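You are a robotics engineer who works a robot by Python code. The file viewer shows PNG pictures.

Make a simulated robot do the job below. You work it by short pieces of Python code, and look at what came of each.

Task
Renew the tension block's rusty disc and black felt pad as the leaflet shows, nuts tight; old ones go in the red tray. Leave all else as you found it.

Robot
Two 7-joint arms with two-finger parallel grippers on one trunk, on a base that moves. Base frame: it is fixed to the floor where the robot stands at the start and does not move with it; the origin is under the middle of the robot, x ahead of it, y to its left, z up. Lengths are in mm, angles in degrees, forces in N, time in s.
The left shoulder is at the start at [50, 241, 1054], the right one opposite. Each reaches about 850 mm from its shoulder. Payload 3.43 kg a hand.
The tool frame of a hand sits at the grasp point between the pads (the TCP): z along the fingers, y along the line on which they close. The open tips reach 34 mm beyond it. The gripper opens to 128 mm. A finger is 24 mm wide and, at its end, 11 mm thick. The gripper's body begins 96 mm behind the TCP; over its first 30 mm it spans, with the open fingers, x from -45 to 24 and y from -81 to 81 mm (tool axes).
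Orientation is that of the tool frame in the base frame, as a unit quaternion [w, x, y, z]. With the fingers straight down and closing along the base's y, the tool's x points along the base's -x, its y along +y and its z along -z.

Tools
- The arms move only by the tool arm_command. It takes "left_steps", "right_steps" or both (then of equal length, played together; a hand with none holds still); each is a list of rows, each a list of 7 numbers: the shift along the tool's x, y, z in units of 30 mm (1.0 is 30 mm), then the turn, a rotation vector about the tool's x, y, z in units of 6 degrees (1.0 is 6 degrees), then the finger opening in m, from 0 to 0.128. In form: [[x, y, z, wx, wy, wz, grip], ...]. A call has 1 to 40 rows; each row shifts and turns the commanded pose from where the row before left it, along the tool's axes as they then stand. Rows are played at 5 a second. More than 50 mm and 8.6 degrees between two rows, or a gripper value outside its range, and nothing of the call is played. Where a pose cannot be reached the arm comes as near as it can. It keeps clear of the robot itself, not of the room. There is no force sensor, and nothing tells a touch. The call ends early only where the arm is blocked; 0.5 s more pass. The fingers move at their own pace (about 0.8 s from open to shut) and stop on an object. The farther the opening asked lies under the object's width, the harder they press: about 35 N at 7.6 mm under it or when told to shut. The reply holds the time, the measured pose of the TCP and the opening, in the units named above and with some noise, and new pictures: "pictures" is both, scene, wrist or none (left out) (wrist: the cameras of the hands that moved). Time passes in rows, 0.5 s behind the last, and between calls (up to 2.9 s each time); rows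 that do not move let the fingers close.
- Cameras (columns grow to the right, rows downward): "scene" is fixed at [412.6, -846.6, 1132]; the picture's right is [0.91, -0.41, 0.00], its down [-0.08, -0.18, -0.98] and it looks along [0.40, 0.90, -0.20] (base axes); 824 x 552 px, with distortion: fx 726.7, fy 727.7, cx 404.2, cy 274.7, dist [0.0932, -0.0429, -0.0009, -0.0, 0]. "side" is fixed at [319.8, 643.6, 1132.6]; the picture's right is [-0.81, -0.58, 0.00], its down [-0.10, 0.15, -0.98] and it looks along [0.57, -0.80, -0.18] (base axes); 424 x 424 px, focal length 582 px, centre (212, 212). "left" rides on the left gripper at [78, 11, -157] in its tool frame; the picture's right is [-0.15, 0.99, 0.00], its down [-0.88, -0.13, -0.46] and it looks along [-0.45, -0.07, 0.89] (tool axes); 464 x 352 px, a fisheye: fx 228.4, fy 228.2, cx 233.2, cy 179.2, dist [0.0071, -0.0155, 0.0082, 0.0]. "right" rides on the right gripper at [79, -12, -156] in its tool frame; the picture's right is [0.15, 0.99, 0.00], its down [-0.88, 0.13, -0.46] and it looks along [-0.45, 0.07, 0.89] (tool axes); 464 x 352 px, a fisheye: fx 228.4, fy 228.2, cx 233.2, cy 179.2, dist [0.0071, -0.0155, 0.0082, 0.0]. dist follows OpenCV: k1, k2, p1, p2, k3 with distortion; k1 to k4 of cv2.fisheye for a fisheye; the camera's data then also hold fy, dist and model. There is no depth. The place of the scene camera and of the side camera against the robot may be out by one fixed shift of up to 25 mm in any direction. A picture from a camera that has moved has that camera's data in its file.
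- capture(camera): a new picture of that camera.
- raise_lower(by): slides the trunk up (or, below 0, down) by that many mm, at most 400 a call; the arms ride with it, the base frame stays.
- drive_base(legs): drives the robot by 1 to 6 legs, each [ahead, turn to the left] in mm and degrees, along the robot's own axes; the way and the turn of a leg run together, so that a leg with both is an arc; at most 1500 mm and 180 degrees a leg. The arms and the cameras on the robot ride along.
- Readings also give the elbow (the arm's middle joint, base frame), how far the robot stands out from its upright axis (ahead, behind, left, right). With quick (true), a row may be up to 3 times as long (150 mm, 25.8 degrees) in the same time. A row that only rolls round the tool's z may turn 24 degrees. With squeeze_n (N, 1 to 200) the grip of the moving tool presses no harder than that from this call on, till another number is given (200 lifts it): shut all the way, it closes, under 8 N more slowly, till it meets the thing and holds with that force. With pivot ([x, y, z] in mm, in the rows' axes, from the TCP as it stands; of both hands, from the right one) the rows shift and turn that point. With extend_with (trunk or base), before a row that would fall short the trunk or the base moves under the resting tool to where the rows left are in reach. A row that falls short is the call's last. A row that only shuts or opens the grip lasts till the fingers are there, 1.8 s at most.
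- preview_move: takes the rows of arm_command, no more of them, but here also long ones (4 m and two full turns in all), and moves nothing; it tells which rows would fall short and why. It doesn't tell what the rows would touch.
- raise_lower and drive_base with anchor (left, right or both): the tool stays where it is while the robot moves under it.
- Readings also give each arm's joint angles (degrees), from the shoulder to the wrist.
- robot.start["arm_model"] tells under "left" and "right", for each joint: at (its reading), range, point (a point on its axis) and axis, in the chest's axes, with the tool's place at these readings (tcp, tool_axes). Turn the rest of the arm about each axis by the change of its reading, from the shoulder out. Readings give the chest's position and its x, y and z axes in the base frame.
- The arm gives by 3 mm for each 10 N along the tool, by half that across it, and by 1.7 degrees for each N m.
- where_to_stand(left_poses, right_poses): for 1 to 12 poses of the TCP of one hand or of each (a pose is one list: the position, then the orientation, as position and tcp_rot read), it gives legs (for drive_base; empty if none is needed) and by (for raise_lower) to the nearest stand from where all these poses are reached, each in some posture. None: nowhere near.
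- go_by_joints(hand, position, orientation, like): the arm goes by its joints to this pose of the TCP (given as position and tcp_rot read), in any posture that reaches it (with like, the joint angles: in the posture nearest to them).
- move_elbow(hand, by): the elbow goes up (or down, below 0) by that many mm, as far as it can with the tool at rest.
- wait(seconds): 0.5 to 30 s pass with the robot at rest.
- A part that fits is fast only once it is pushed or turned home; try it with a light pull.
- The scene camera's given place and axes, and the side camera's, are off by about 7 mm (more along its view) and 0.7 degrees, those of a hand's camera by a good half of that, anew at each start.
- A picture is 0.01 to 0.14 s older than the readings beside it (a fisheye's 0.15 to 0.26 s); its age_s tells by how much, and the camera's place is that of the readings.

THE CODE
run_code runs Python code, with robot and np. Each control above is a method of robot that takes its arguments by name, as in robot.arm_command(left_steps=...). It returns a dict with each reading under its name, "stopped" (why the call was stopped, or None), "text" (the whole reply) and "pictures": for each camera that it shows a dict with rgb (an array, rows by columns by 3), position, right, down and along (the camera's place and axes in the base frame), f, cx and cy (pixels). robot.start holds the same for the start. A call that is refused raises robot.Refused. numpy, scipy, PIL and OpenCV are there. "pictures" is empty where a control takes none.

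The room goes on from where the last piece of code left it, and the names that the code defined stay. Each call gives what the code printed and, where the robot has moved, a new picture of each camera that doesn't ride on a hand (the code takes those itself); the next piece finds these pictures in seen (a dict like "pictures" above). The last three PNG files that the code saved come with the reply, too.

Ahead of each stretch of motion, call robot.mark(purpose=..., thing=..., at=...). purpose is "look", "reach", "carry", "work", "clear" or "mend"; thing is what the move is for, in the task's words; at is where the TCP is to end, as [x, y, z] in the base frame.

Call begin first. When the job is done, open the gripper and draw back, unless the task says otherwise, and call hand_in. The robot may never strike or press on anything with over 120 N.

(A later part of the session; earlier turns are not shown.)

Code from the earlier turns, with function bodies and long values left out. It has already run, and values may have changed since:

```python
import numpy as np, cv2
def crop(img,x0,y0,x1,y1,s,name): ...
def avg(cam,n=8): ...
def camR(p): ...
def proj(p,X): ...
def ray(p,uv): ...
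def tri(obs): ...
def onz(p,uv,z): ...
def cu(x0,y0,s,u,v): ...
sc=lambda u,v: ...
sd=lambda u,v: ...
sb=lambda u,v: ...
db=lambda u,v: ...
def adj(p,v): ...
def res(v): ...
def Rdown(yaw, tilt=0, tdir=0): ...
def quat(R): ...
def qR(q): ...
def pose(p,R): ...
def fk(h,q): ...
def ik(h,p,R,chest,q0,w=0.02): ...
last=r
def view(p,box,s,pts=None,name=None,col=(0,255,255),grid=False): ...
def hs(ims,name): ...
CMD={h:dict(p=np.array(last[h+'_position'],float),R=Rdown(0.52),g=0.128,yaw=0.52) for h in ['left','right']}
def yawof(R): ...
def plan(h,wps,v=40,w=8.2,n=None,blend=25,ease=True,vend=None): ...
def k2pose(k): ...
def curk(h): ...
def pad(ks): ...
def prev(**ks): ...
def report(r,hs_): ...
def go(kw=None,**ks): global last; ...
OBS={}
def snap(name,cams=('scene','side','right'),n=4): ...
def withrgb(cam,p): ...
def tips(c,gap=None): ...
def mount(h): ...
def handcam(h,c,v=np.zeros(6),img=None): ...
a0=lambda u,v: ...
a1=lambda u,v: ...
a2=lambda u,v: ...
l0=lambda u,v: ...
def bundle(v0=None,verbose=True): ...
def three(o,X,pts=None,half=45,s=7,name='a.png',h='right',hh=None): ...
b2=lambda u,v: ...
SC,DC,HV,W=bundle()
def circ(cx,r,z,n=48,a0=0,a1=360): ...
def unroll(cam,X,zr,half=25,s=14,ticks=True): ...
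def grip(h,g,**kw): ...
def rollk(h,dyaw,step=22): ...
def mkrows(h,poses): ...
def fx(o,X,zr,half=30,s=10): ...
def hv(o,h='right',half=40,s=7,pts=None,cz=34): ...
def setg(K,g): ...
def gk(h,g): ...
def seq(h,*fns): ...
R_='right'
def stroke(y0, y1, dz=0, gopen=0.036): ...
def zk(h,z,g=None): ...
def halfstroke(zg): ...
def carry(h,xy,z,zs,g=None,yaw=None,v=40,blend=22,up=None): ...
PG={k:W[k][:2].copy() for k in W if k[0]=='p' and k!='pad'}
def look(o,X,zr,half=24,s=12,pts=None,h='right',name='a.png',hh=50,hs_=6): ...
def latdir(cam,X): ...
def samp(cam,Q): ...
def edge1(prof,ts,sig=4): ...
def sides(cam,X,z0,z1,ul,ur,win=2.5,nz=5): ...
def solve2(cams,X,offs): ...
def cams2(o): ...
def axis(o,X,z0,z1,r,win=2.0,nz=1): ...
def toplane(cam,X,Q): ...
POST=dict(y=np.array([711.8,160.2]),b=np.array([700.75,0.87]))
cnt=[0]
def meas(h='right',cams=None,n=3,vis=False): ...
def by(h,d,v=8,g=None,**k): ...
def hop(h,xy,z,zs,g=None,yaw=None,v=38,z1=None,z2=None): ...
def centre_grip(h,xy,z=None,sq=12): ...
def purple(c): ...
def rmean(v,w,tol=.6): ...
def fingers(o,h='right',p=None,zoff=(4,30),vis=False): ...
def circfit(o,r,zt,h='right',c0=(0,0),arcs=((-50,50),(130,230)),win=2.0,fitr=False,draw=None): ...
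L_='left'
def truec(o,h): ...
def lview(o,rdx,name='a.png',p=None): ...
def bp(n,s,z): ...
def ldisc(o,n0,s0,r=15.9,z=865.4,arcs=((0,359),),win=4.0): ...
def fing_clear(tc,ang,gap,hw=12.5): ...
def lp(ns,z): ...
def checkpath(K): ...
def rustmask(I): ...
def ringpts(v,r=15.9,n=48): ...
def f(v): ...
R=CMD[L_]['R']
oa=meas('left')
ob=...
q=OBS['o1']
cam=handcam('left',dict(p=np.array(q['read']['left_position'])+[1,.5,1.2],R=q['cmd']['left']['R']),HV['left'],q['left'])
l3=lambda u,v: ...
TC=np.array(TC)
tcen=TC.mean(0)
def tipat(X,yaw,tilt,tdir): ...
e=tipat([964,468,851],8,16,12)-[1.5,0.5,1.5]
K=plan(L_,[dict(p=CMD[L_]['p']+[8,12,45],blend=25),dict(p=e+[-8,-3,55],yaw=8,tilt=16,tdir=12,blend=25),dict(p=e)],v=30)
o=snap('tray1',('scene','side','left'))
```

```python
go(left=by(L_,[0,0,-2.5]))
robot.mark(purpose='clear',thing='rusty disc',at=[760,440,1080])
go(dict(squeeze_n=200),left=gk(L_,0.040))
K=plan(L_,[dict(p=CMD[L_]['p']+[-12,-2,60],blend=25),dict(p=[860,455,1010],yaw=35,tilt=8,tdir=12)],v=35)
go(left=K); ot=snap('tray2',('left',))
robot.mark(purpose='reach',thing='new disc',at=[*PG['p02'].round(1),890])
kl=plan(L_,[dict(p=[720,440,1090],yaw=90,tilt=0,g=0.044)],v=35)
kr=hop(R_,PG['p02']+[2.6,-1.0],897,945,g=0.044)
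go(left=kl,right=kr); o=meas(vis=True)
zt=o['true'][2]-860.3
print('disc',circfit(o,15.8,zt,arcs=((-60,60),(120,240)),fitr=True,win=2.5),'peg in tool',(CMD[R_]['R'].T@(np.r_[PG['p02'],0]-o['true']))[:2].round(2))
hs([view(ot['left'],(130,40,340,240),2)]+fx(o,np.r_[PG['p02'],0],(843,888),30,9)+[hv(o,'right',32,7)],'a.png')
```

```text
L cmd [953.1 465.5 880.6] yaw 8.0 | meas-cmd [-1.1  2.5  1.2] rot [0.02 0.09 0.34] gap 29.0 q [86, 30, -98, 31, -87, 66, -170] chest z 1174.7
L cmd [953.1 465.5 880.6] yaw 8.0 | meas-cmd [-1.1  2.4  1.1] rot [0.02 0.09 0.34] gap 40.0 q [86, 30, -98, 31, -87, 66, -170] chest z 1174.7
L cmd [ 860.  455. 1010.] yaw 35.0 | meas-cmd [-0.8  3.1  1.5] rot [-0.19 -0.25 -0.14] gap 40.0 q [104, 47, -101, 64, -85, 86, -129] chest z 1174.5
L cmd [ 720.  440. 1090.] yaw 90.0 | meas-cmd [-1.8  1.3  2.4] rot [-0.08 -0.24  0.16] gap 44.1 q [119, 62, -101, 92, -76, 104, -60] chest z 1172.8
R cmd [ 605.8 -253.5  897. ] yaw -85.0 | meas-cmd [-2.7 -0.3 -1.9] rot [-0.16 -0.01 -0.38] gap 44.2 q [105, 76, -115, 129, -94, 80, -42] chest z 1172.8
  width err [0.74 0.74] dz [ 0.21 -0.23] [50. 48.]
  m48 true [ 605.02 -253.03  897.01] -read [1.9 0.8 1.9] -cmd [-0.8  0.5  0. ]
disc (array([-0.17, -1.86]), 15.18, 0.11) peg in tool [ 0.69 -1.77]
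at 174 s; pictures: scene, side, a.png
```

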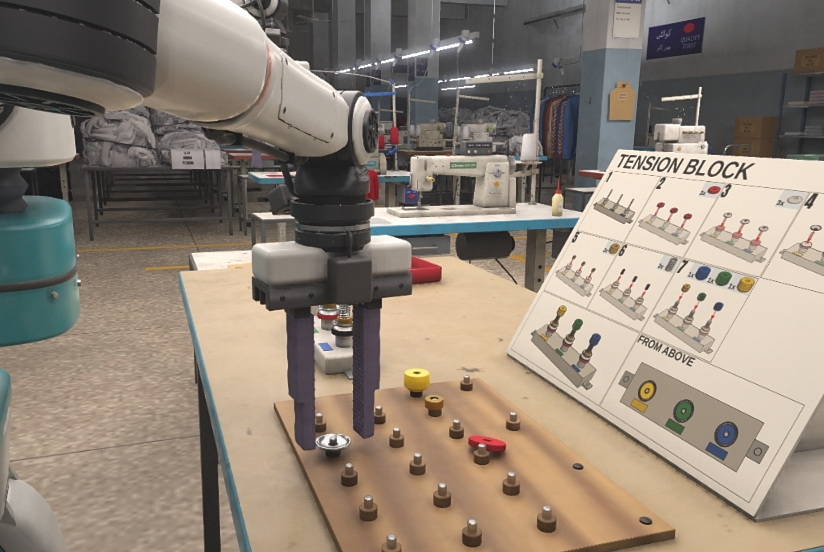

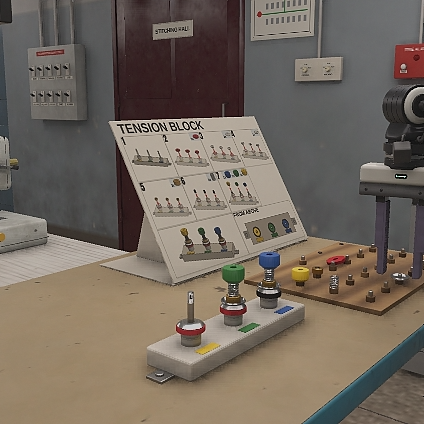

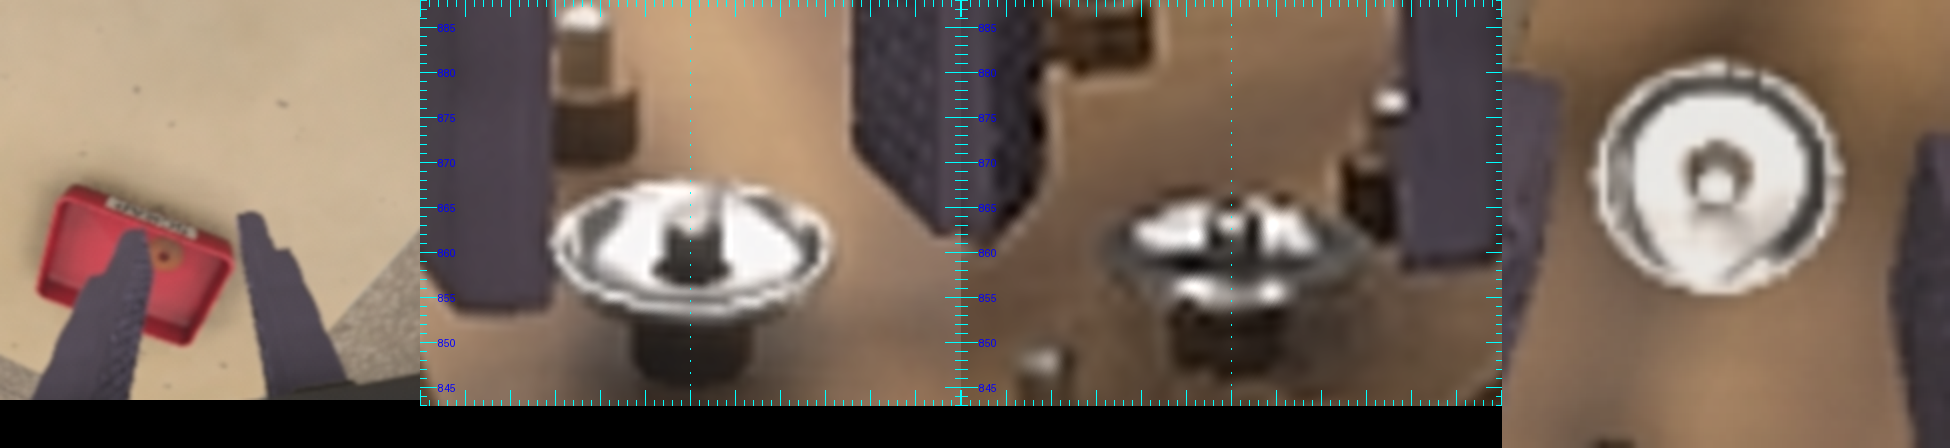

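```python
R=CMD[R_]['R']
go(dict(squeeze_n=7),right=seq(R_,lambda:by(R_,R@[-0.1,-1.8,0]+[0,0,-7.3],v=5),lambda:gk(R_,0.0),lambda:gk(R_,0.0))); og=meas(vis=True)
robot.mark(purpose='carry',thing='new disc',at=[711.8,160.2,924])
go(right=by(R_,[0,0,16],v=6)); o=meas(vis=True)
zt=og['true'][2]-860.3; print(zt)
print('disc',circfit(og,15.3,zt,arcs=((-55,55),(125,235)),fitr=True),circfit(o,15.3,zt,arcs=((-55,55),(125,235)),fitr=True))
hs(fx(o,np.r_[PG['p02'],0],(848,893),26,10)+[hv(og,'right',28,7),hv(o,'right',28,7)],'a.png')
```

```text
R cmd [ 604.  -253.8  889.7] yaw -85.0 | meas-cmd [-2.2 -0.1 -2.2] rot [-0.16 -0.01 -0.38] gap 30.8 q [104, 77, -116, 130, -96, 79, -41] chest z 1172.8
  width err [0.46 1.27] dz [ 0.32 -0.69] [22. 11.]
  m49 true [ 602.81 -253.6   888.85] -read [1.  0.3 1.4] -cmd [-1.2  0.2 -0.8]
R cmd [ 604.  -253.8  905.7] yaw -85.0 | meas-cmd [-3.4 -0.3 -1.7] rot [-0.08  0.08 -0.38] gap 30.8 q [105, 77, -114, 130, -93, 81, -42] chest z 1172.8
  width err [0.56 0.76] dz [ 0.19 -0.32] [50. 23.]
  m50 true [ 602.07 -253.13  904.97] -read [1.5 1.  1. ] -cmd [-2.   0.6 -0.7]
28.55431443629641
disc (array([-0.36, -0.03]), 15.17, 0.11) (array([-0.34, -0.05]), 15.17, 0.1)
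at 177 s; pictures: scene, side, a.png
```

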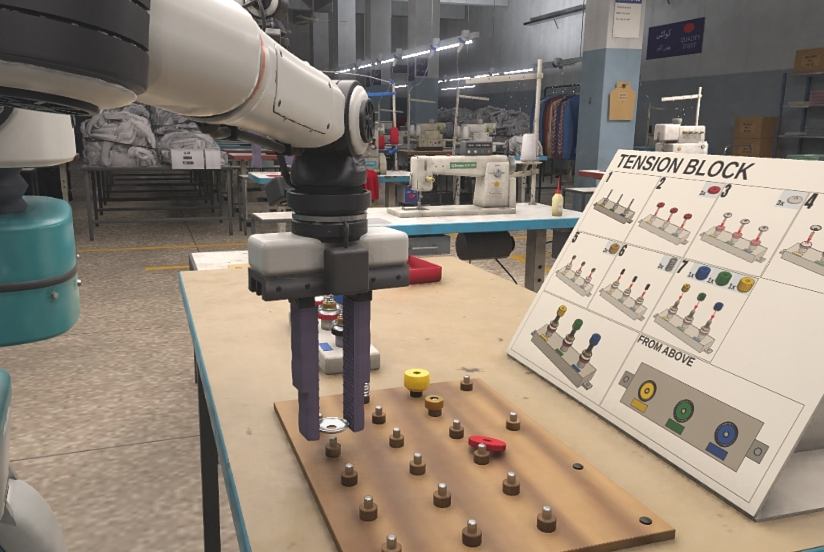

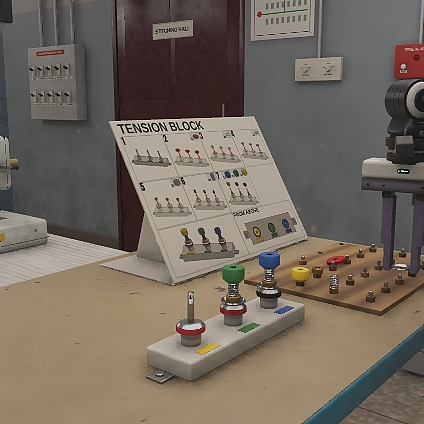

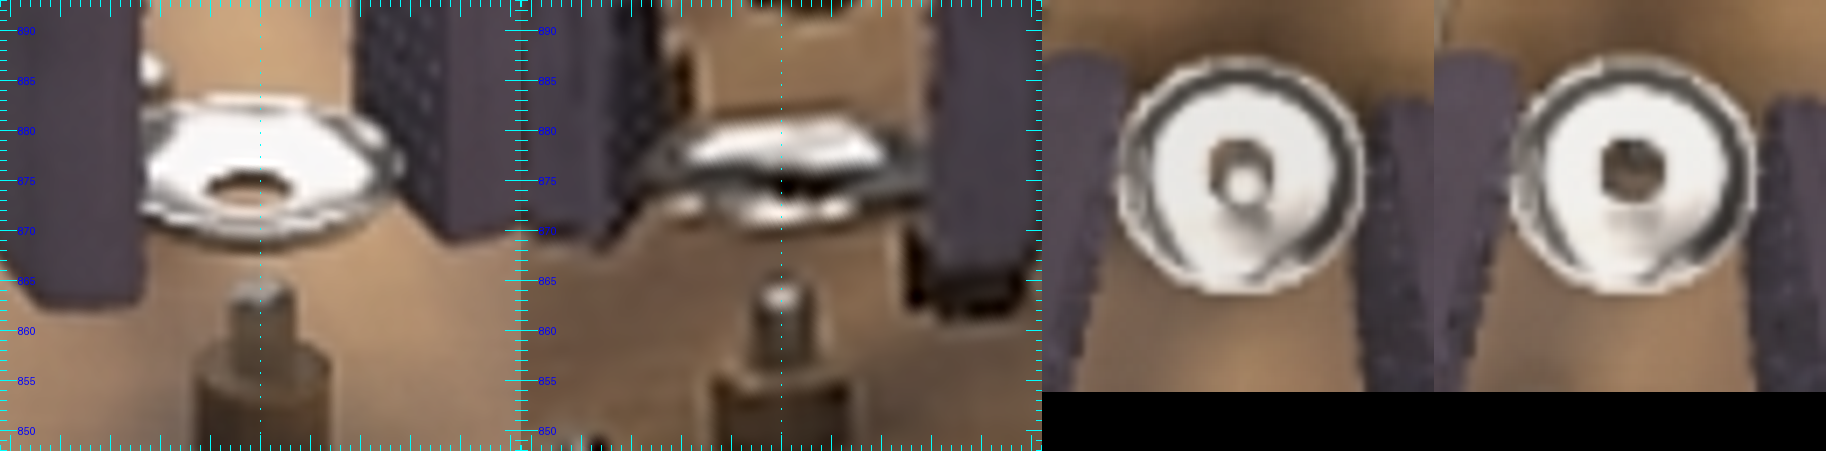

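```python
K=hop(R_,POST['y']+[0.8,0.3],964.5,992,z1=935,v=36); print(K[:,:3].round(0).tolist())
go(right=K); o=meas(vis=True)
print('disc',circfit(o,15.3,28.55,arcs=((-55,55),(125,235)),fitr=True))
hs(fx(o,np.r_[POST['y'],0],(905,950),26,11)+[hv(o,'right',28,8)],'a.png')
```

```text
[[604.0, -254.0, 918.0], [606.0, -245.0, 942.0], [613.0, -219.0, 965.0], [621.0, -190.0, 983.0], [629.0, -157.0, 992.0], [638.0, -123.0, 992.0], [647.0, -88.0, 992.0], [656.0, -54.0, 992.0], [665.0, -20.0, 992.0], [674.0, 14.0, 992.0], [683.0, 48.0, 992.0], [692.0, 82.0, 992.0], [701.0, 116.0, 992.0], [710.0, 151.0, 991.0], [713.0, 160.0, 973.0], [713.0, 160.0, 964.0]]
R cmd [712.6 160.5 964.5] yaw -85.0 | meas-cmd [ 0.2 -0.2 -1.3] rot [-0.17  0.15 -0.38] gap 30.8 q [103, -7, -102, 70, -73, 82, -20] chest z 1174.1
  width err [1.11 0.63] dz [ 0.05 -0.04] [ 85. 100.]
  m51 true [712.67 160.45 963.68] -read [-0.1  0.1  0.5] -cmd [ 0.1 -0.1 -0.8]
disc (array([0.53, 0.14]), 14.46, 0.1)
at 181 s; pictures: scene, side, a.png
```

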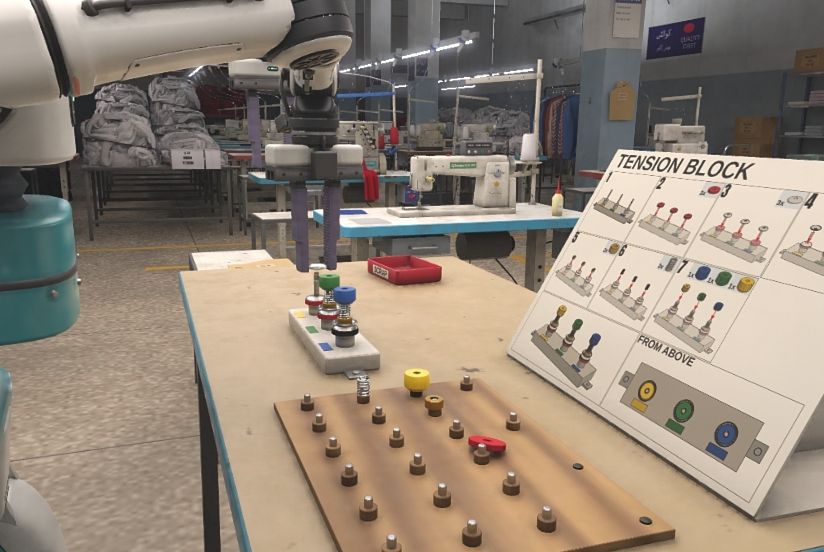

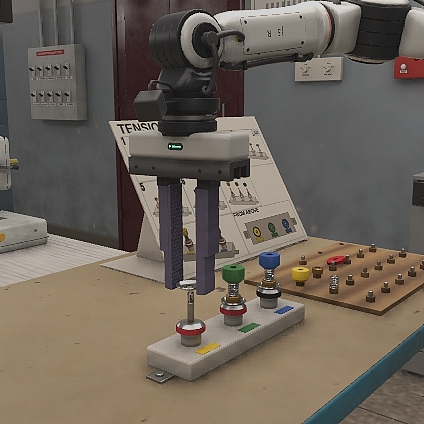

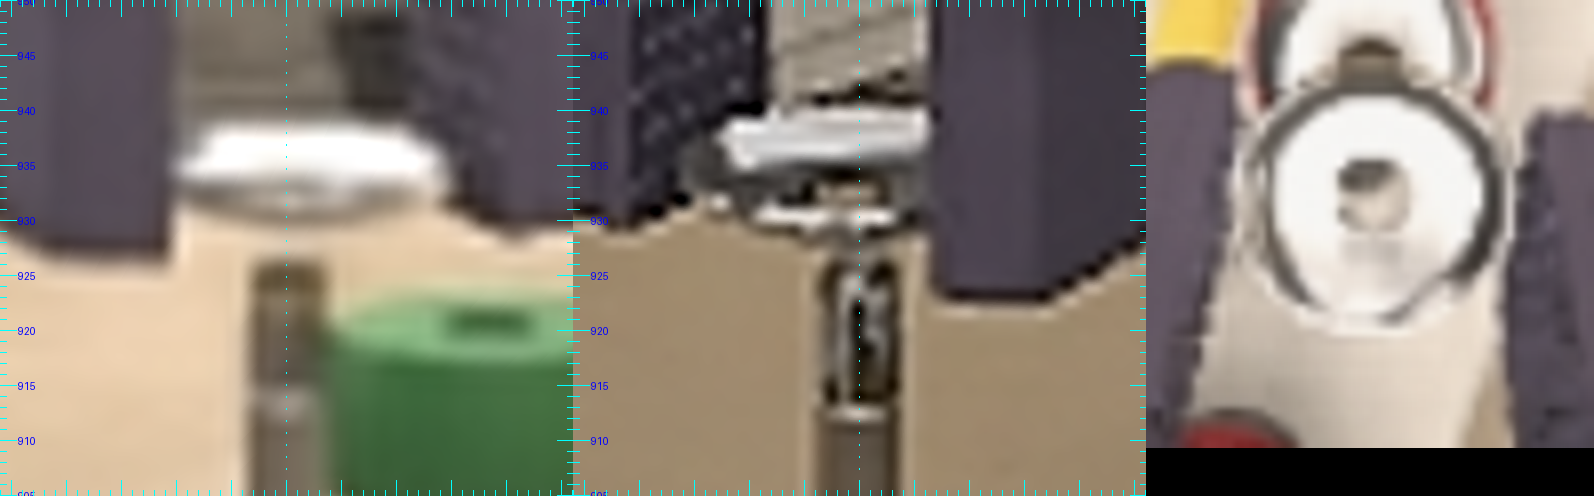

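```python
def thread(h,xy,zc,z1,tol=0.65,step=2.0):
    """correct over the tip (contact at TCP height zc), then sink to z1"""
    o=OBS[f'm{cnt[0]}']
    for i in range(2):
        t=o['true']; err=np.array(xy)-t[:2]
        if np.linalg.norm(err)<tol: break
        dz=min(-0.5,max(zc+1.5-t[2],-3.0)) if t[2]>zc+2 else 0
        go(**{h:by(h,np.r_[err,dz])}); o=meas(h)
    t=o['true']; err=np.array(xy)-t[:2]; print('  err',err.round(2))
    if np.linalg.norm(err)>1.1: raise RuntimeError('not centred')
    go(**{h:by(h,np.r_[err*.7,z1-t[2]],v=3.0)}); o=meas(h); return o
o=thread(R_,POST['y']+[0,0.3],958.6,952)
if o['true'][2]<954:
    t=o['true']; err=POST['y']+[0,0.3]-t[:2]
    go(right=by(R_,np.r_[err*.7,923.0-t[2]],v=8)); o2=meas(vis=True)
else: o2=o
hs([fx(o,np.r_[POST['y'],0],(895,940),24,10)[1]]+fx(o2,np.r_[POST['y'],0],(870,915),24,10)+[hv(o2,'right',28,7)],'a.png')
```

```text
R cmd [711.7 160.6 961.5] yaw -85.0 | meas-cmd [-0.  -1.3 -1.1] rot [-0.16 -0.01 -0.38] gap 30.8 q [102, -7, -102, 71, -74, 82, -19] chest z 1174.1
  m52 true [711.34 160.31 961.37] -read [-0.4  1.   1. ] -cmd [-0.4 -0.2 -0.1]
  err [0.46 0.19]
R cmd [712.1 160.7 952.1] yaw -85.0 | meas-cmd [-1.8 -2.7 -1. ] rot [-0.08  0.08 -0.38] gap 30.8 q [102, -7, -103, 71, -74, 81, -19] chest z 1174.1
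  m53 true [710.86 159.97 951.96] -read [0.6 2.  0.9] -cmd [-1.2 -0.7 -0.2]
R cmd [712.7 161.1 923.2] yaw -85.0 | meas-cmd [-1.3 -2.3 -0.2] rot [-0.16 -0.01 -0.38] gap 30.8 q [99, -7, -105, 71, -76, 78, -19] chest z 1174.1
  width err [2.94 0.73] dz [ 0.61 -0.4 ] [23. 45.]
  m54 true [713.62 158.45 923.04] -read [ 2.2 -0.4  0. ] -cmd [ 0.9 -2.6 -0.1]
at 184 s; pictures: scene, side, a.png
```

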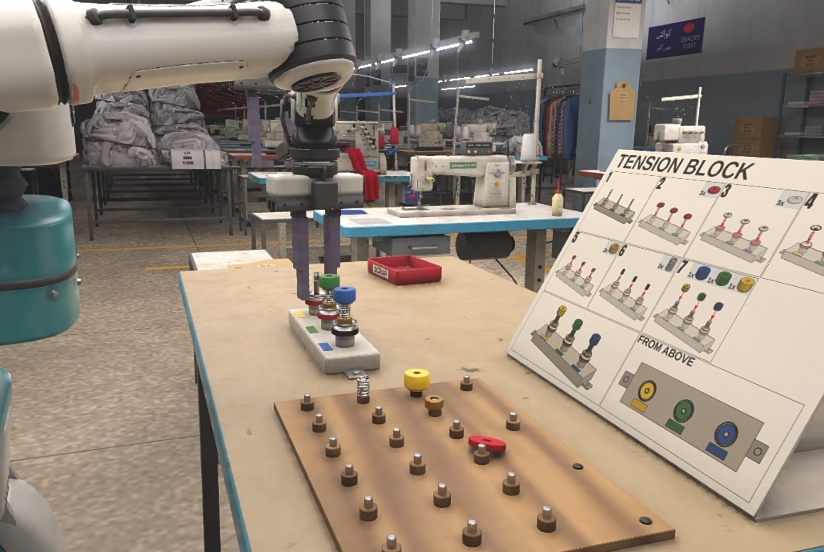

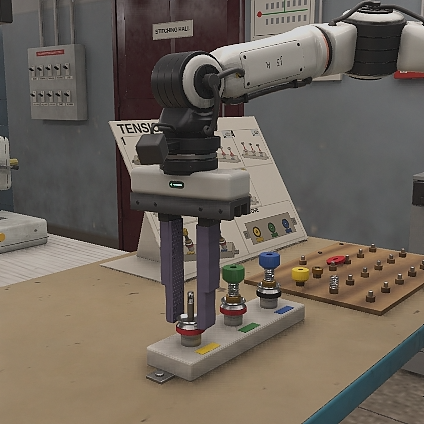

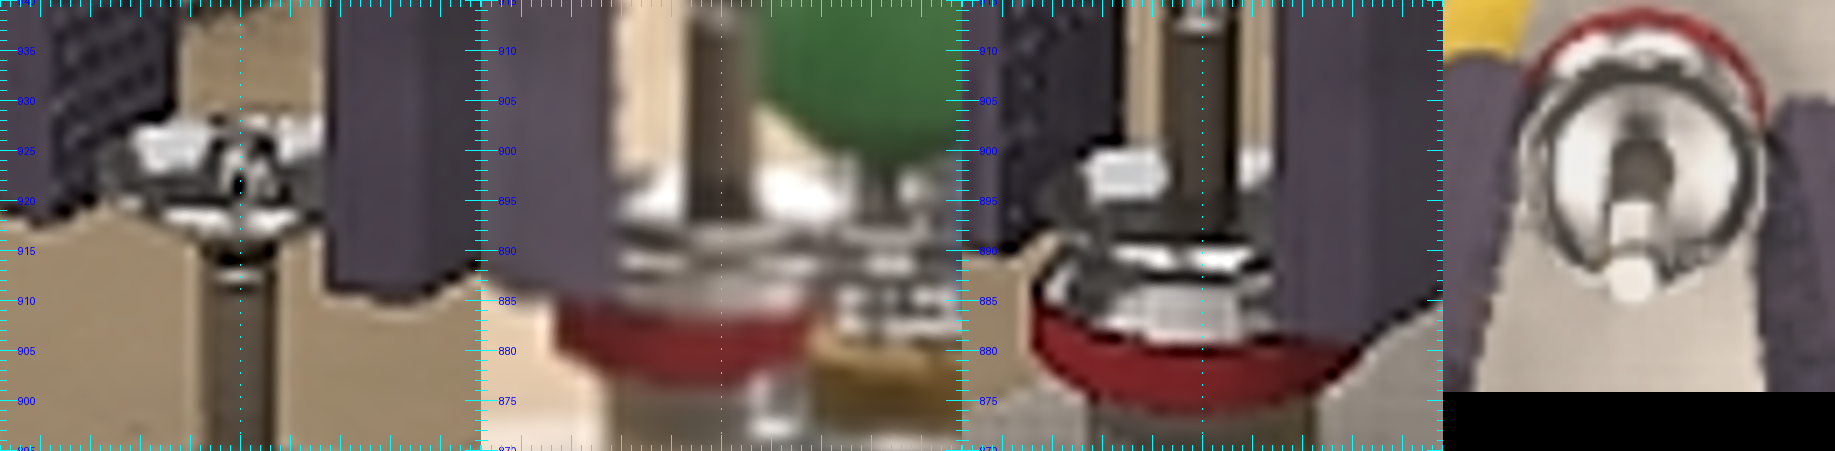

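```python
robot.mark(purpose='clear',thing='new disc',at=[711.8,160.2,923])
grip(R_,0.042,squeeze_n=200)
robot.mark(purpose='reach',thing='brass cup of the yellow post',at=[*PG['p21'].round(1),895])
K=hop(R_,PG['p21']+[1.6,-0.8],897,992,g=0.030,z2=950)
go(right=K); o=meas(vis=True)
print('cup',circfit(o,9,o['true'][2]-865.3,arcs=((-100,100),(130,230)),fitr=True),'peg in tool',(CMD[R_]['R'].T@(np.r_[PG['p21'],0]-o['true']))[:2].round(2))
hs([fx(o,np.r_[POST['y'],0],(870,930),22,8)[1],fx(o,np.r_[PG['p21'],0],(843,888),26,10)[0],hv(o,'right',28,7)],'a.png')
```

```text
R cmd [712.7 161.1 923.2] yaw -85.0 | meas-cmd [-0.6 -1.  -1.8] rot [-0.16 -0.01 -0.38] gap 41.7 q [99, -7, -105, 71, -76, 78, -19] chest z 1174.0
R cmd [ 728.1 -207.   897. ] yaw -85.0 | meas-cmd [-2.7 -2.7 -1.6] rot [-0.08  0.08 -0.22] gap 30.2 q [101, 53, -112, 104, -87, 76, -45] chest z 1173.9
  width err [1.12 0.84] dz [-0.1   0.22] [75. 28.]
  m55 true [ 725.95 -207.96  897.2 ] -read [0.6 1.7 1.8] -cmd [-2.1 -1.   0.2]
cup (array([ 3.19, -0.23]), 9.04, 0.12) peg in tool [1.75 0.66]
at 188 s; pictures: scene, side, a.png
```

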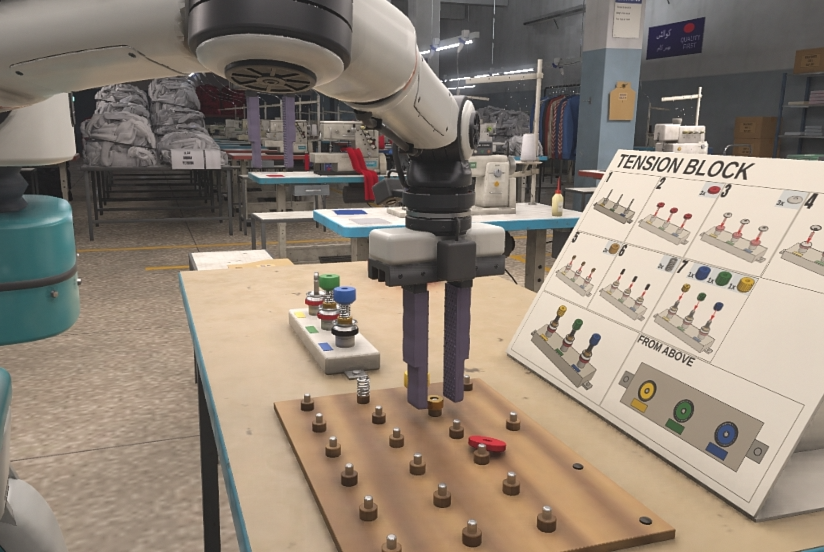

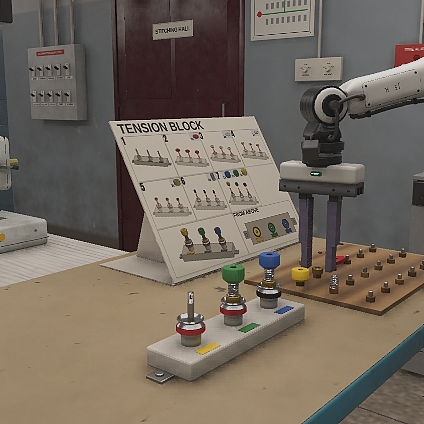

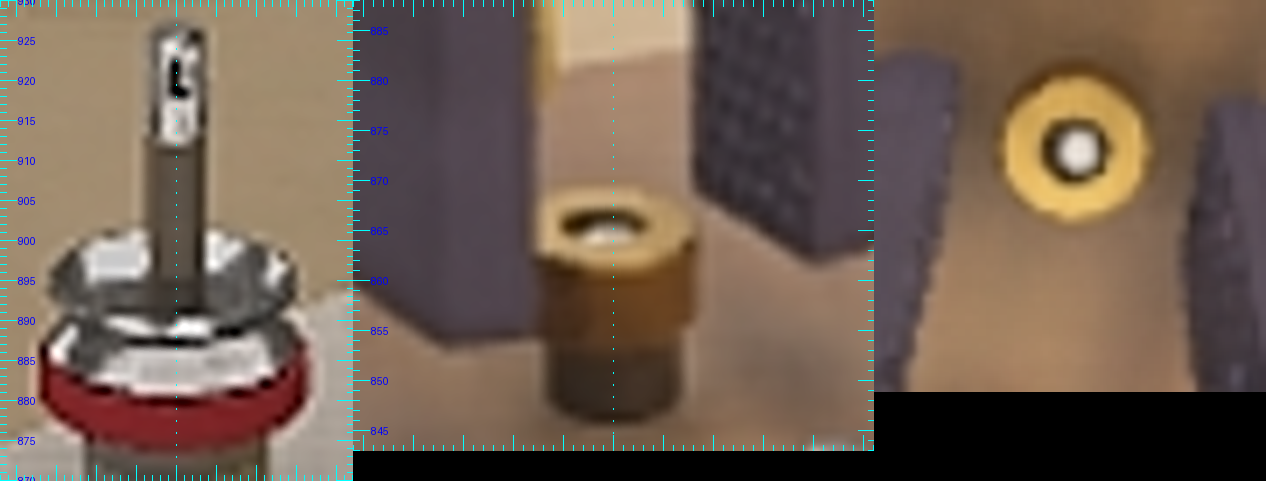

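```python
R=CMD[R_]['R']
go(dict(squeeze_n=10),right=seq(R_,lambda:by(R_,R@[2.7,0,0]+[0,0,-2.1]),lambda:gk(R_,0.0))); og=meas()
zt=og['true'][2]-865.3; print(zt,'cup',circfit(og,9,zt,arcs=((-60,60),(130,230)),fitr=True))
robot.mark(purpose='carry',thing='brass cup of the yellow post',at=[711.8,160.2,931.5])
K=seq(R_,lambda:by(R_,[0,0,12],v=6),lambda:hop(R_,POST['y']+[0.3,0.3],970.5,998,z1=950,v=36))
go(right=K); o=meas(vis=True)
print('cup',circfit(o,9,zt,arcs=((-60,60),(130,230)),fitr=True),circfit(o,4.4,zt,arcs=((0,359),),fitr=True))
hs(fx(o,np.r_[POST['y'],0],(910,950),22,11)+[hv(o,'right',24,9)],'a.png')
```

```text
R cmd [ 727.8 -204.3  894.9] yaw -85.0 | meas-cmd [-3.3 -0.5 -0.3] rot [-0.08 -0.08 -0.22] gap 17.9 q [100, 53, -112, 104, -87, 76, -45] chest z 1173.9
  m56 true [ 726.13 -204.7   895.03] -read [1.6 0.1 0.4] -cmd [-1.7 -0.4  0.1]
29.72712682994336 cup (array([-0.11, -0.17]), 9.22, 0.14)
R cmd [712.1 160.5 970.5] yaw -85.0 | meas-cmd [-2.2 -0.1 -2.1] rot [-0.08  0.08 -0.22] gap 17.9 q [103, -6, -101, 71, -74, 83, -19] chest z 1174.9
  width err [0.9  1.05] dz [-0.16  0.22] [70. 82.]
  m57 true [711.22 160.66 970.22] -read [1.3 0.3 1.8] -cmd [-0.9  0.2 -0.3]
cup (array([-0.1 ,  0.98]), 9.56, 0.26) (array([-0.16, -0.01]), 4.41, 0.14)
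at 193 s; pictures: scene, side, a.png
```

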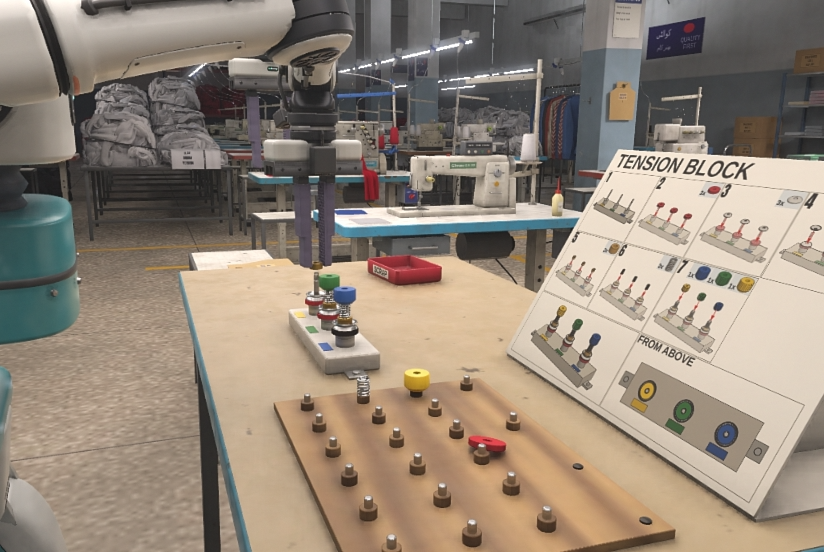

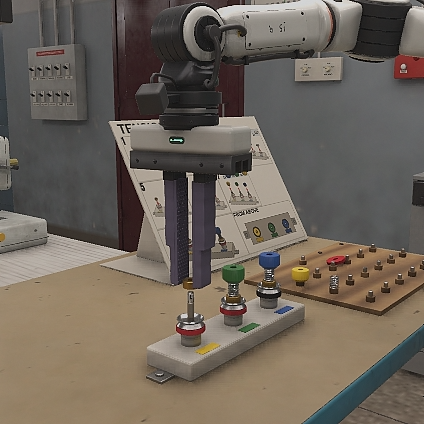

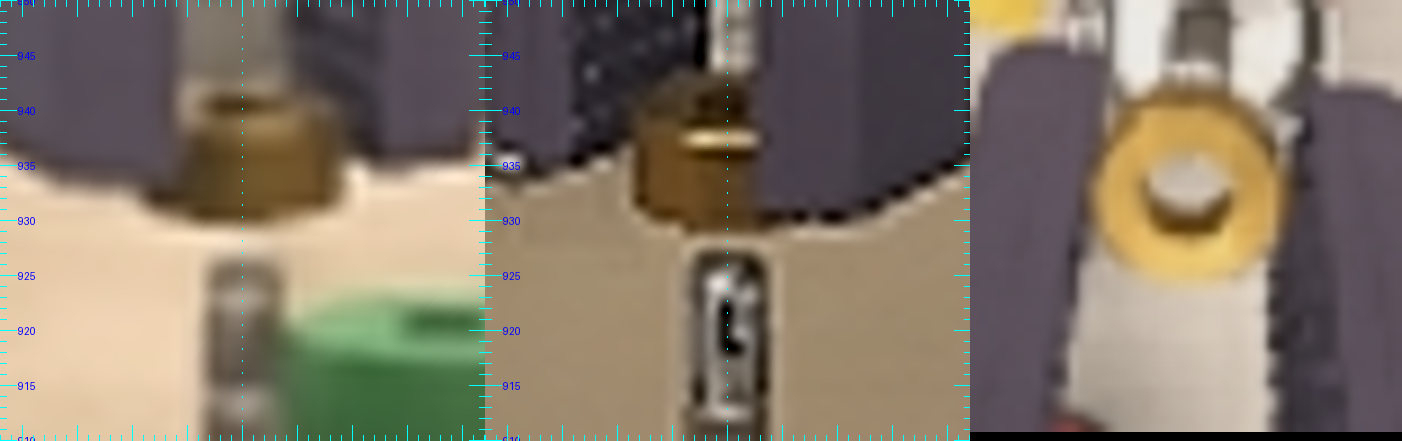

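```python
POST['y']=np.array([711.9,160.2])
o=thread(R_,POST['y']+[0,0.15],964.8,957,tol=0.9)
assert o['true'][2]<958.5
t=o['true']; err=POST['y']-t[:2]
go(right=by(R_,np.r_[err*.7,931.7-t[2]],v=7)); o2=meas(vis=True)
assert abs(last['right_position'][2]+1-931.7)<2
robot.mark(purpose='clear',thing='brass cup of the yellow post',at=[711.9,160.2,932])
grip(R_,0.028,squeeze_n=200)
robot.mark(purpose='reach',thing='spring of the yellow post',at=[*PG['p10'].round(1),894])
K=seq(R_,lambda:by(R_,[0,0,6],v=4),lambda:hop(R_,PG['p10']+[1.8,0.2],895,992,g=0.026,z2=950))
go(right=K); o=meas(vis=True)
hs([fx(o,np.r_[POST['y'],0],(870,930),22,8)[1]]+fx(o,np.r_[PG['p10'],0],(843,888),20,10)+[hv(o,'right',24,9)],'a.png')
```

```text
err [ 0.68 -0.31]
R cmd [712.6 160.3 957.3] yaw -85.0 | meas-cmd [-1.9 -0.4 -1.9] rot [ 0.    0.   -0.22] gap 17.2 q [102, -6, -102, 71, -75, 82, -19] chest z 1174.9
  m58 true [711.43 160.2  957.72] -read [0.7 0.3 2.3] -cmd [-1.1 -0.1  0.4]
R cmd [712.9 160.3 931.3] yaw -85.0 | meas-cmd [-0.8 -0.4 -0.2] rot [ 0.08  0.08 -0.22] gap 17.2 q [99, -7, -104, 71, -76, 78, -19] chest z 1175.2
  width err [0.28 0.68] dz [ 0.03 -0.03] [49. 47.]
  m59 true [712.06 160.38 932.1 ] -read [-0.   0.5  1. ] -cmd [-0.8  0.1  0.8]
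R cmd [712.9 160.3 931.3] yaw -85.0 | meas-cmd [ 0.  -1.8 -0.5] rot [ 0.16  0.01 -0.38] gap 28.3 q [99, -7, -104, 71, -76, 78, -19] chest z 1175.2
R cmd [ 672.5 -146.8  895. ] yaw -85.0 | meas-cmd [-3.3 -2.3 -1.1] rot [ 0.08 -0.08 -0.06] gap 26.3 q [101, 50, -112, 117, -90, 75, -29] chest z 1174.4
  width err [0.66 2.  ] dz [-0.1  -0.03] [45. 36.]
  m60 true [ 671.   -146.49  893.98] -read [1.8 2.6 0.1] -cmd [-1.5  0.3 -1. ]
at 201 s; pictures: scene, side, a.png
```

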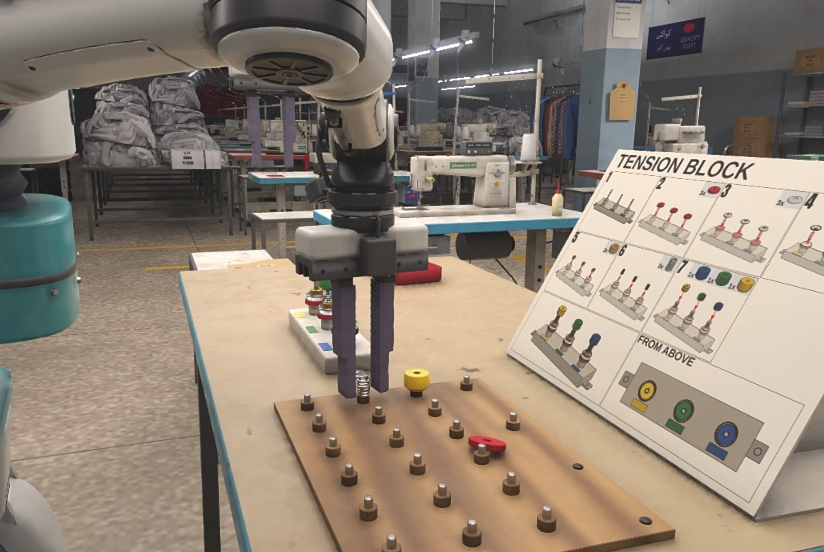

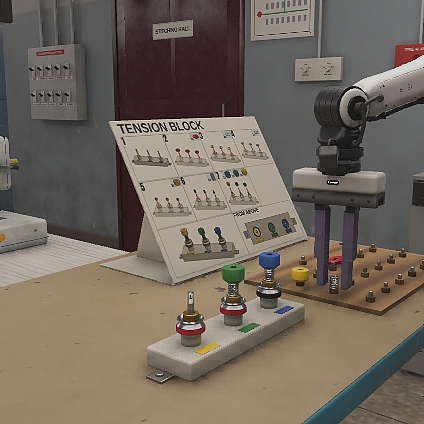

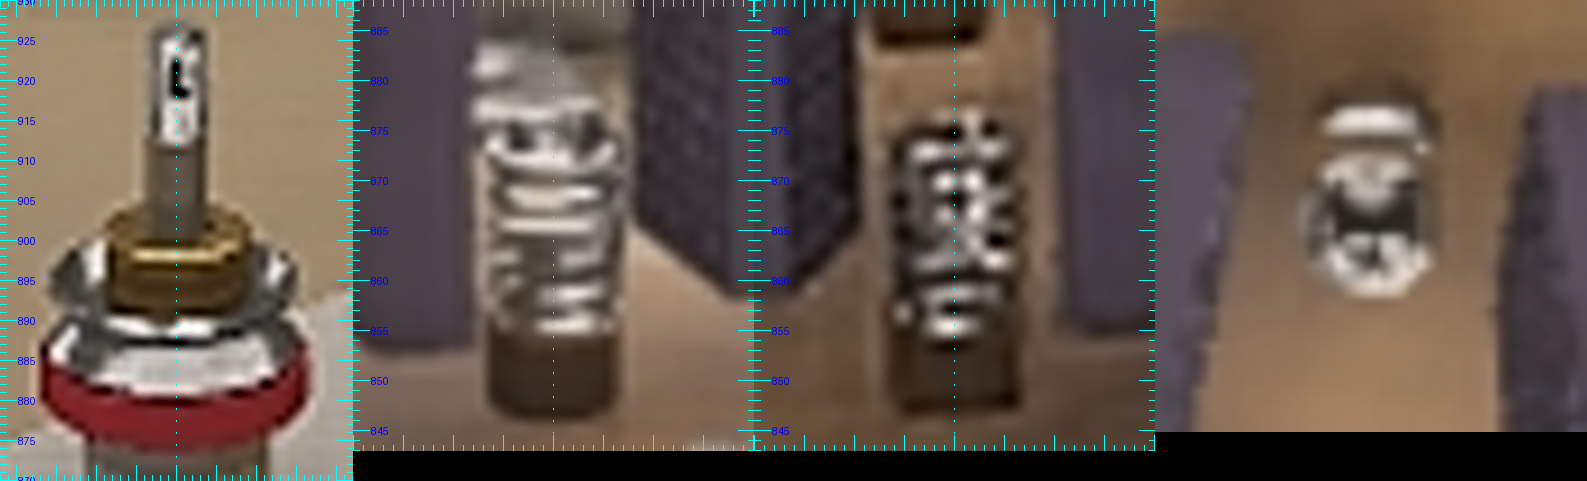

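```python
grip(R_,0.0,squeeze_n=10); og=meas()
robot.mark(purpose='carry',thing='spring of the yellow post',at=[711.9,160.2,939])
K=seq(R_,lambda:by(R_,[0,0,12],v=6),lambda:hop(R_,POST['y']+[0.8,0.0],969.5,998,z1=950,v=36))
go(right=K); o=meas(vis=True)
hs(fx(o,np.r_[POST['y'],0],(915,960),20,11)+[hv(og,'right',24,9),hv(o,'right',24,9)],'a.png')
```

```text
R cmd [ 672.5 -146.8  895. ] yaw -85.0 | meas-cmd [-3.4 -2.4 -1.2] rot [ 0.08 -0.08 -0.06] gap 13.4 q [101, 50, -112, 117, -90, 75, -29] chest z 1174.4
  m61 true [ 670.55 -147.22  894.07] -read [1.5 2.  0.3] -cmd [-1.9 -0.4 -0.9]
R cmd [712.7 160.2 969.5] yaw -85.0 | meas-cmd [-0.8 -1.7 -2.3] rot [-0.08 -0.08 -0.06] gap 13.4 q [102, -6, -101, 71, -74, 82, -19] chest z 1176.9
  width err [0.63 0.74] dz [-0.12  0.11] [90. 99.]
  m62 true [712.34 159.22 968.74] -read [0.4 0.7 1.5] -cmd [-0.4 -1.  -0.8]
at 206 s; pictures: scene, side, a.png
```

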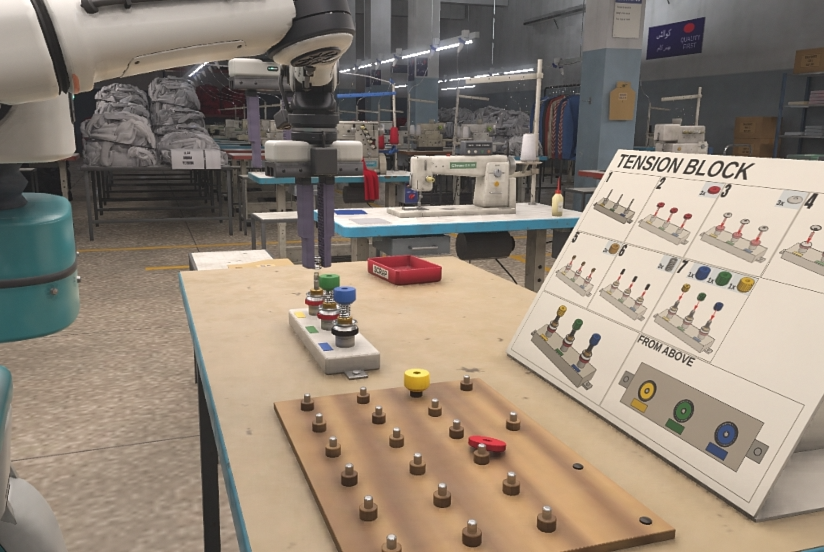

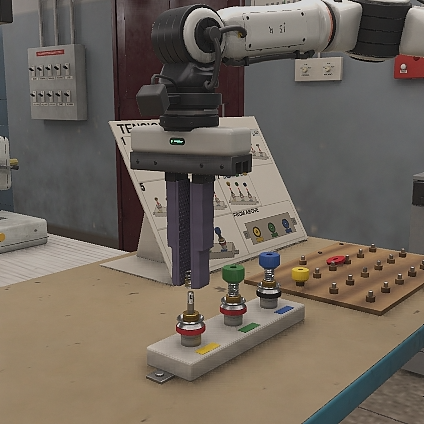

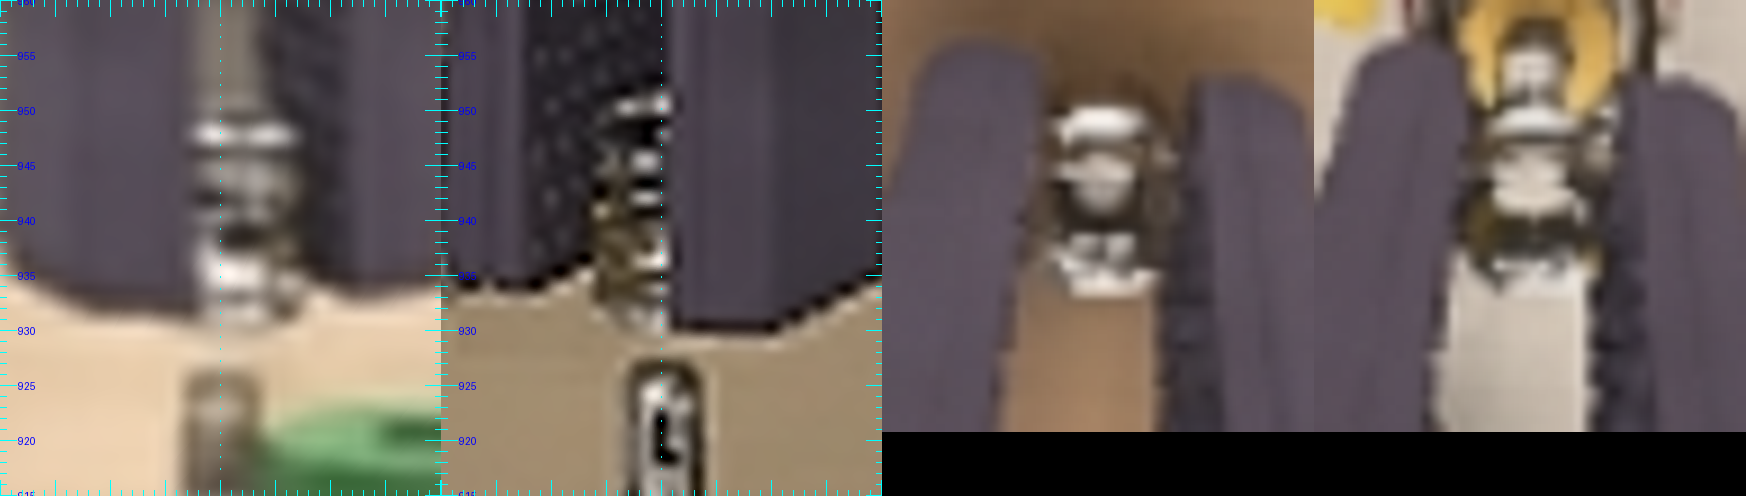

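```python
o=thread(R_,POST['y'],963.7,955,tol=0.9)
assert o['true'][2]<956.5
t=o['true']; err=POST['y']-t[:2]
go(right=by(R_,np.r_[err*.7,939.0-t[2]],v=6)); o2=meas()
assert abs(last['right_position'][2]+1-939)<2.2
robot.mark(purpose='clear',thing='spring of the yellow post',at=[711.9,160.2,939])
grip(R_,0.026,squeeze_n=200)
robot.mark(purpose='reach',thing='yellow nut',at=[*PG['p20'].round(1),895])
go(right=hop(R_,PG['p20']+[1.8,0.3],896,992,g=0.040,z2=950)); o=meas(vis=True)
zt=o['true'][2]-874.2
print('nut',circfit(o,4.3,zt,arcs=((60,300),),fitr=True,win=2.5),'peg in tool',(CMD[R_]['R'].T@(np.r_[PG['p20'],0]-o['true']))[:2].round(2))
hs([fx(o,np.r_[POST['y'],0],(870,930),22,8)[1],fx(o,np.r_[PG['p20'],0],(843,888),28,10)[0],hv(o,'right',28,7)],'a.png')
```

```text
R cmd [712.3 161.2 966.5] yaw -85.0 | meas-cmd [-0.9 -2.7 -1.5] rot [-0.08 -0.08 -0.06] gap 13.4 q [102, -6, -102, 71, -74, 82, -19] chest z 1176.9
  m63 true [711.41 158.98 966.33] -read [0.  0.5 1.3] -cmd [-0.8 -2.2 -0.2]
R cmd [712.7 162.4 965.4] yaw -85.0 | meas-cmd [-0.6 -1.6 -1.4] rot [-0.16 -0.01 -0.22] gap 13.4 q [102, -7, -102, 71, -74, 82, -19] chest z 1176.9
  m64 true [712.62 160.85 965.04] -read [0.5 0.1 1. ] -cmd [-0.1 -1.5 -0.3]
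  err [-0.72 -0.65]
R cmd [712.2 161.9 955.3] yaw -85.0 | meas-cmd [-0.5 -1.8 -1.9] rot [ 0.01 -0.16 -0.06] gap 13.4 q [101, -7, -102, 71, -75, 81, -19] chest z 1176.9
  m65 true [712.4  160.91 954.99] -read [0.7 0.8 1.6] -cmd [ 0.2 -1.  -0.3]
R cmd [711.9 161.4 939.3] yaw -85.0 | meas-cmd [-1.  -2.5 -1.6] rot [-0.08 -0.08 -0.06] gap 13.4 q [100, -7, -103, 71, -76, 80, -19] chest z 1176.9
  m66 true [711.52 159.98 939.12] -read [0.6 1.1 1.4] -cmd [-0.4 -1.5 -0.2]
R cmd [711.9 161.4 939.3] yaw -85.0 | meas-cmd [-1.  -2.6 -1.6] rot [-0.08 -0.08 -0.06] gap 26.5 q [100, -7, -103, 71, -76, 80, -19] chest z 1176.9
R cmd [ 732.2 -151.   896. ] yaw -85.0 | meas-cmd [-2.6 -1.1 -1.2] rot [-0.17  0.15 -0.06] gap 39.7 q [100, 44, -111, 102, -86, 74, -38] chest z 1176.3
  width err [0.5  0.78] dz [-0.07  0.14] [79. 44.]
  m67 true [ 730.06 -151.39  894.95] -read [0.5 0.7 0.1] -cmd [-2.1 -0.4 -1.1]
nut (array([2.32, 0.82]), 4.08, 0.07) peg in tool [0.07 0.31]
at 213 s; pictures: scene, side, a.png
```

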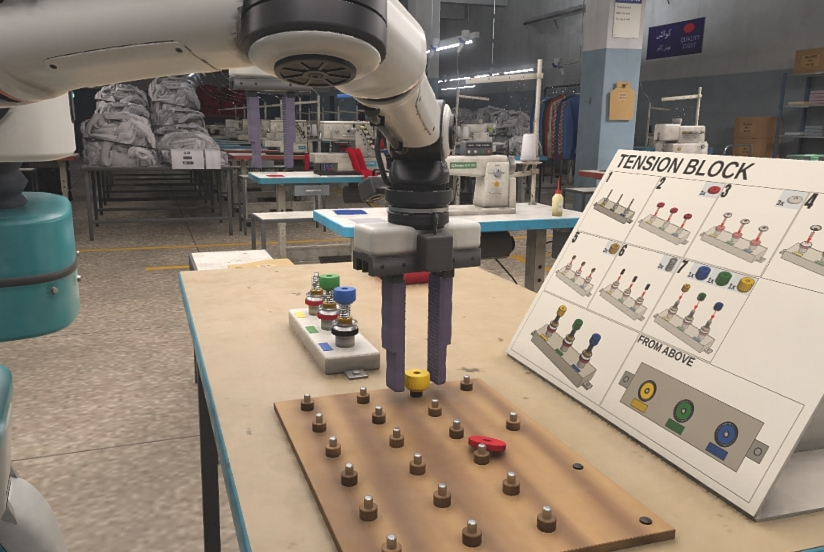

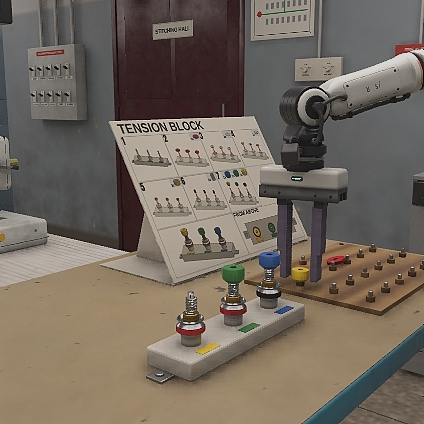

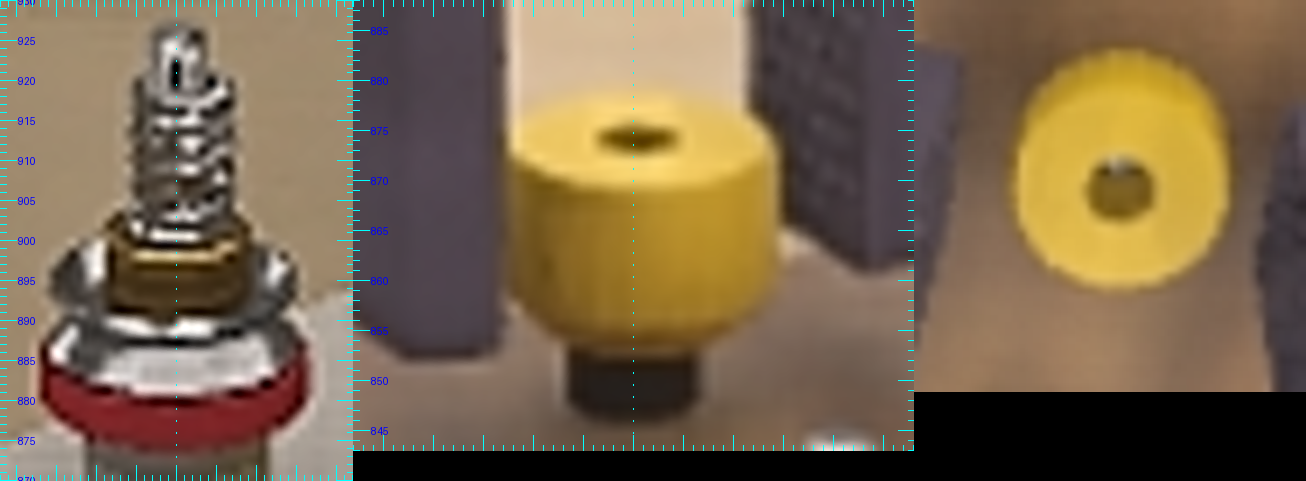

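```python
R=CMD[R_]['R']
go(dict(squeeze_n=200),right=seq(R_,lambda:by(R_,R@[2.0,0.6,0]),lambda:gk(R_,0.0))); og=meas()
zt=og['true'][2]-874.2; print(zt,'nut',circfit(og,4.3,zt,arcs=((60,300),),fitr=True))
robot.mark(purpose='carry',thing='yellow nut',at=[711.9,160.2,963])
K=seq(R_,lambda:by(R_,[0,0,12],v=6),lambda:plan(R_,[dict(p=CMD[R_]['p']+[0,0,45],yaw=-75,blend=18),dict(p=[726,-80,1000],yaw=-45,blend=40),dict(p=[*(POST['y']+[0.5,0.3]),1000],yaw=45,blend=18),dict(p=[*(POST['y']+[0.5,0.3]),970.5],yaw=55)],v=36))
prev(right=K)
go(right=K); o=meas(vis=True)
print('nut',circfit(o,4.3,zt,arcs=((60,300),),fitr=True))
hs(fx(o,np.r_[POST['y'],0],(910,960),28,10)+[hv(o,'right',28,7)],'a.png')
```

```text
R cmd [ 732.6 -149.   896. ] yaw -85.0 | meas-cmd [-2.4 -1.4 -1.4] rot [-0.17  0.15 -0.06] gap 26.0 q [100, 44, -111, 102, -86, 74, -38] chest z 1176.3
  m68 true [ 731.06 -148.67  895.17] -read [0.9 1.7 0.6] -cmd [-1.5  0.3 -0.8]
20.974539706263158 nut (array([-2.32,  0.01]), 4.26, 0.06)
{'right': 22} every row is in reach
R cmd [712.4 160.5 970.5] yaw 55.0 | meas-cmd [-2.6 -2.7 -2.5] rot [ 0.   -0.26 -0.13] gap 26.0 q [98, -5, -95, 72, -80, 87, -158] chest z 1174.0
  width err [0.94 0.22] dz [-0.07  0.08] [80. 90.]
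  m69 true [710.75 158.67 969.61] -read [0.9 0.9 1.6] -cmd [-1.7 -1.8 -0.9]
nut (array([-2.31,  0.06]), 4.22, 0.06)
at 219 s; pictures: scene, side, a.png
```

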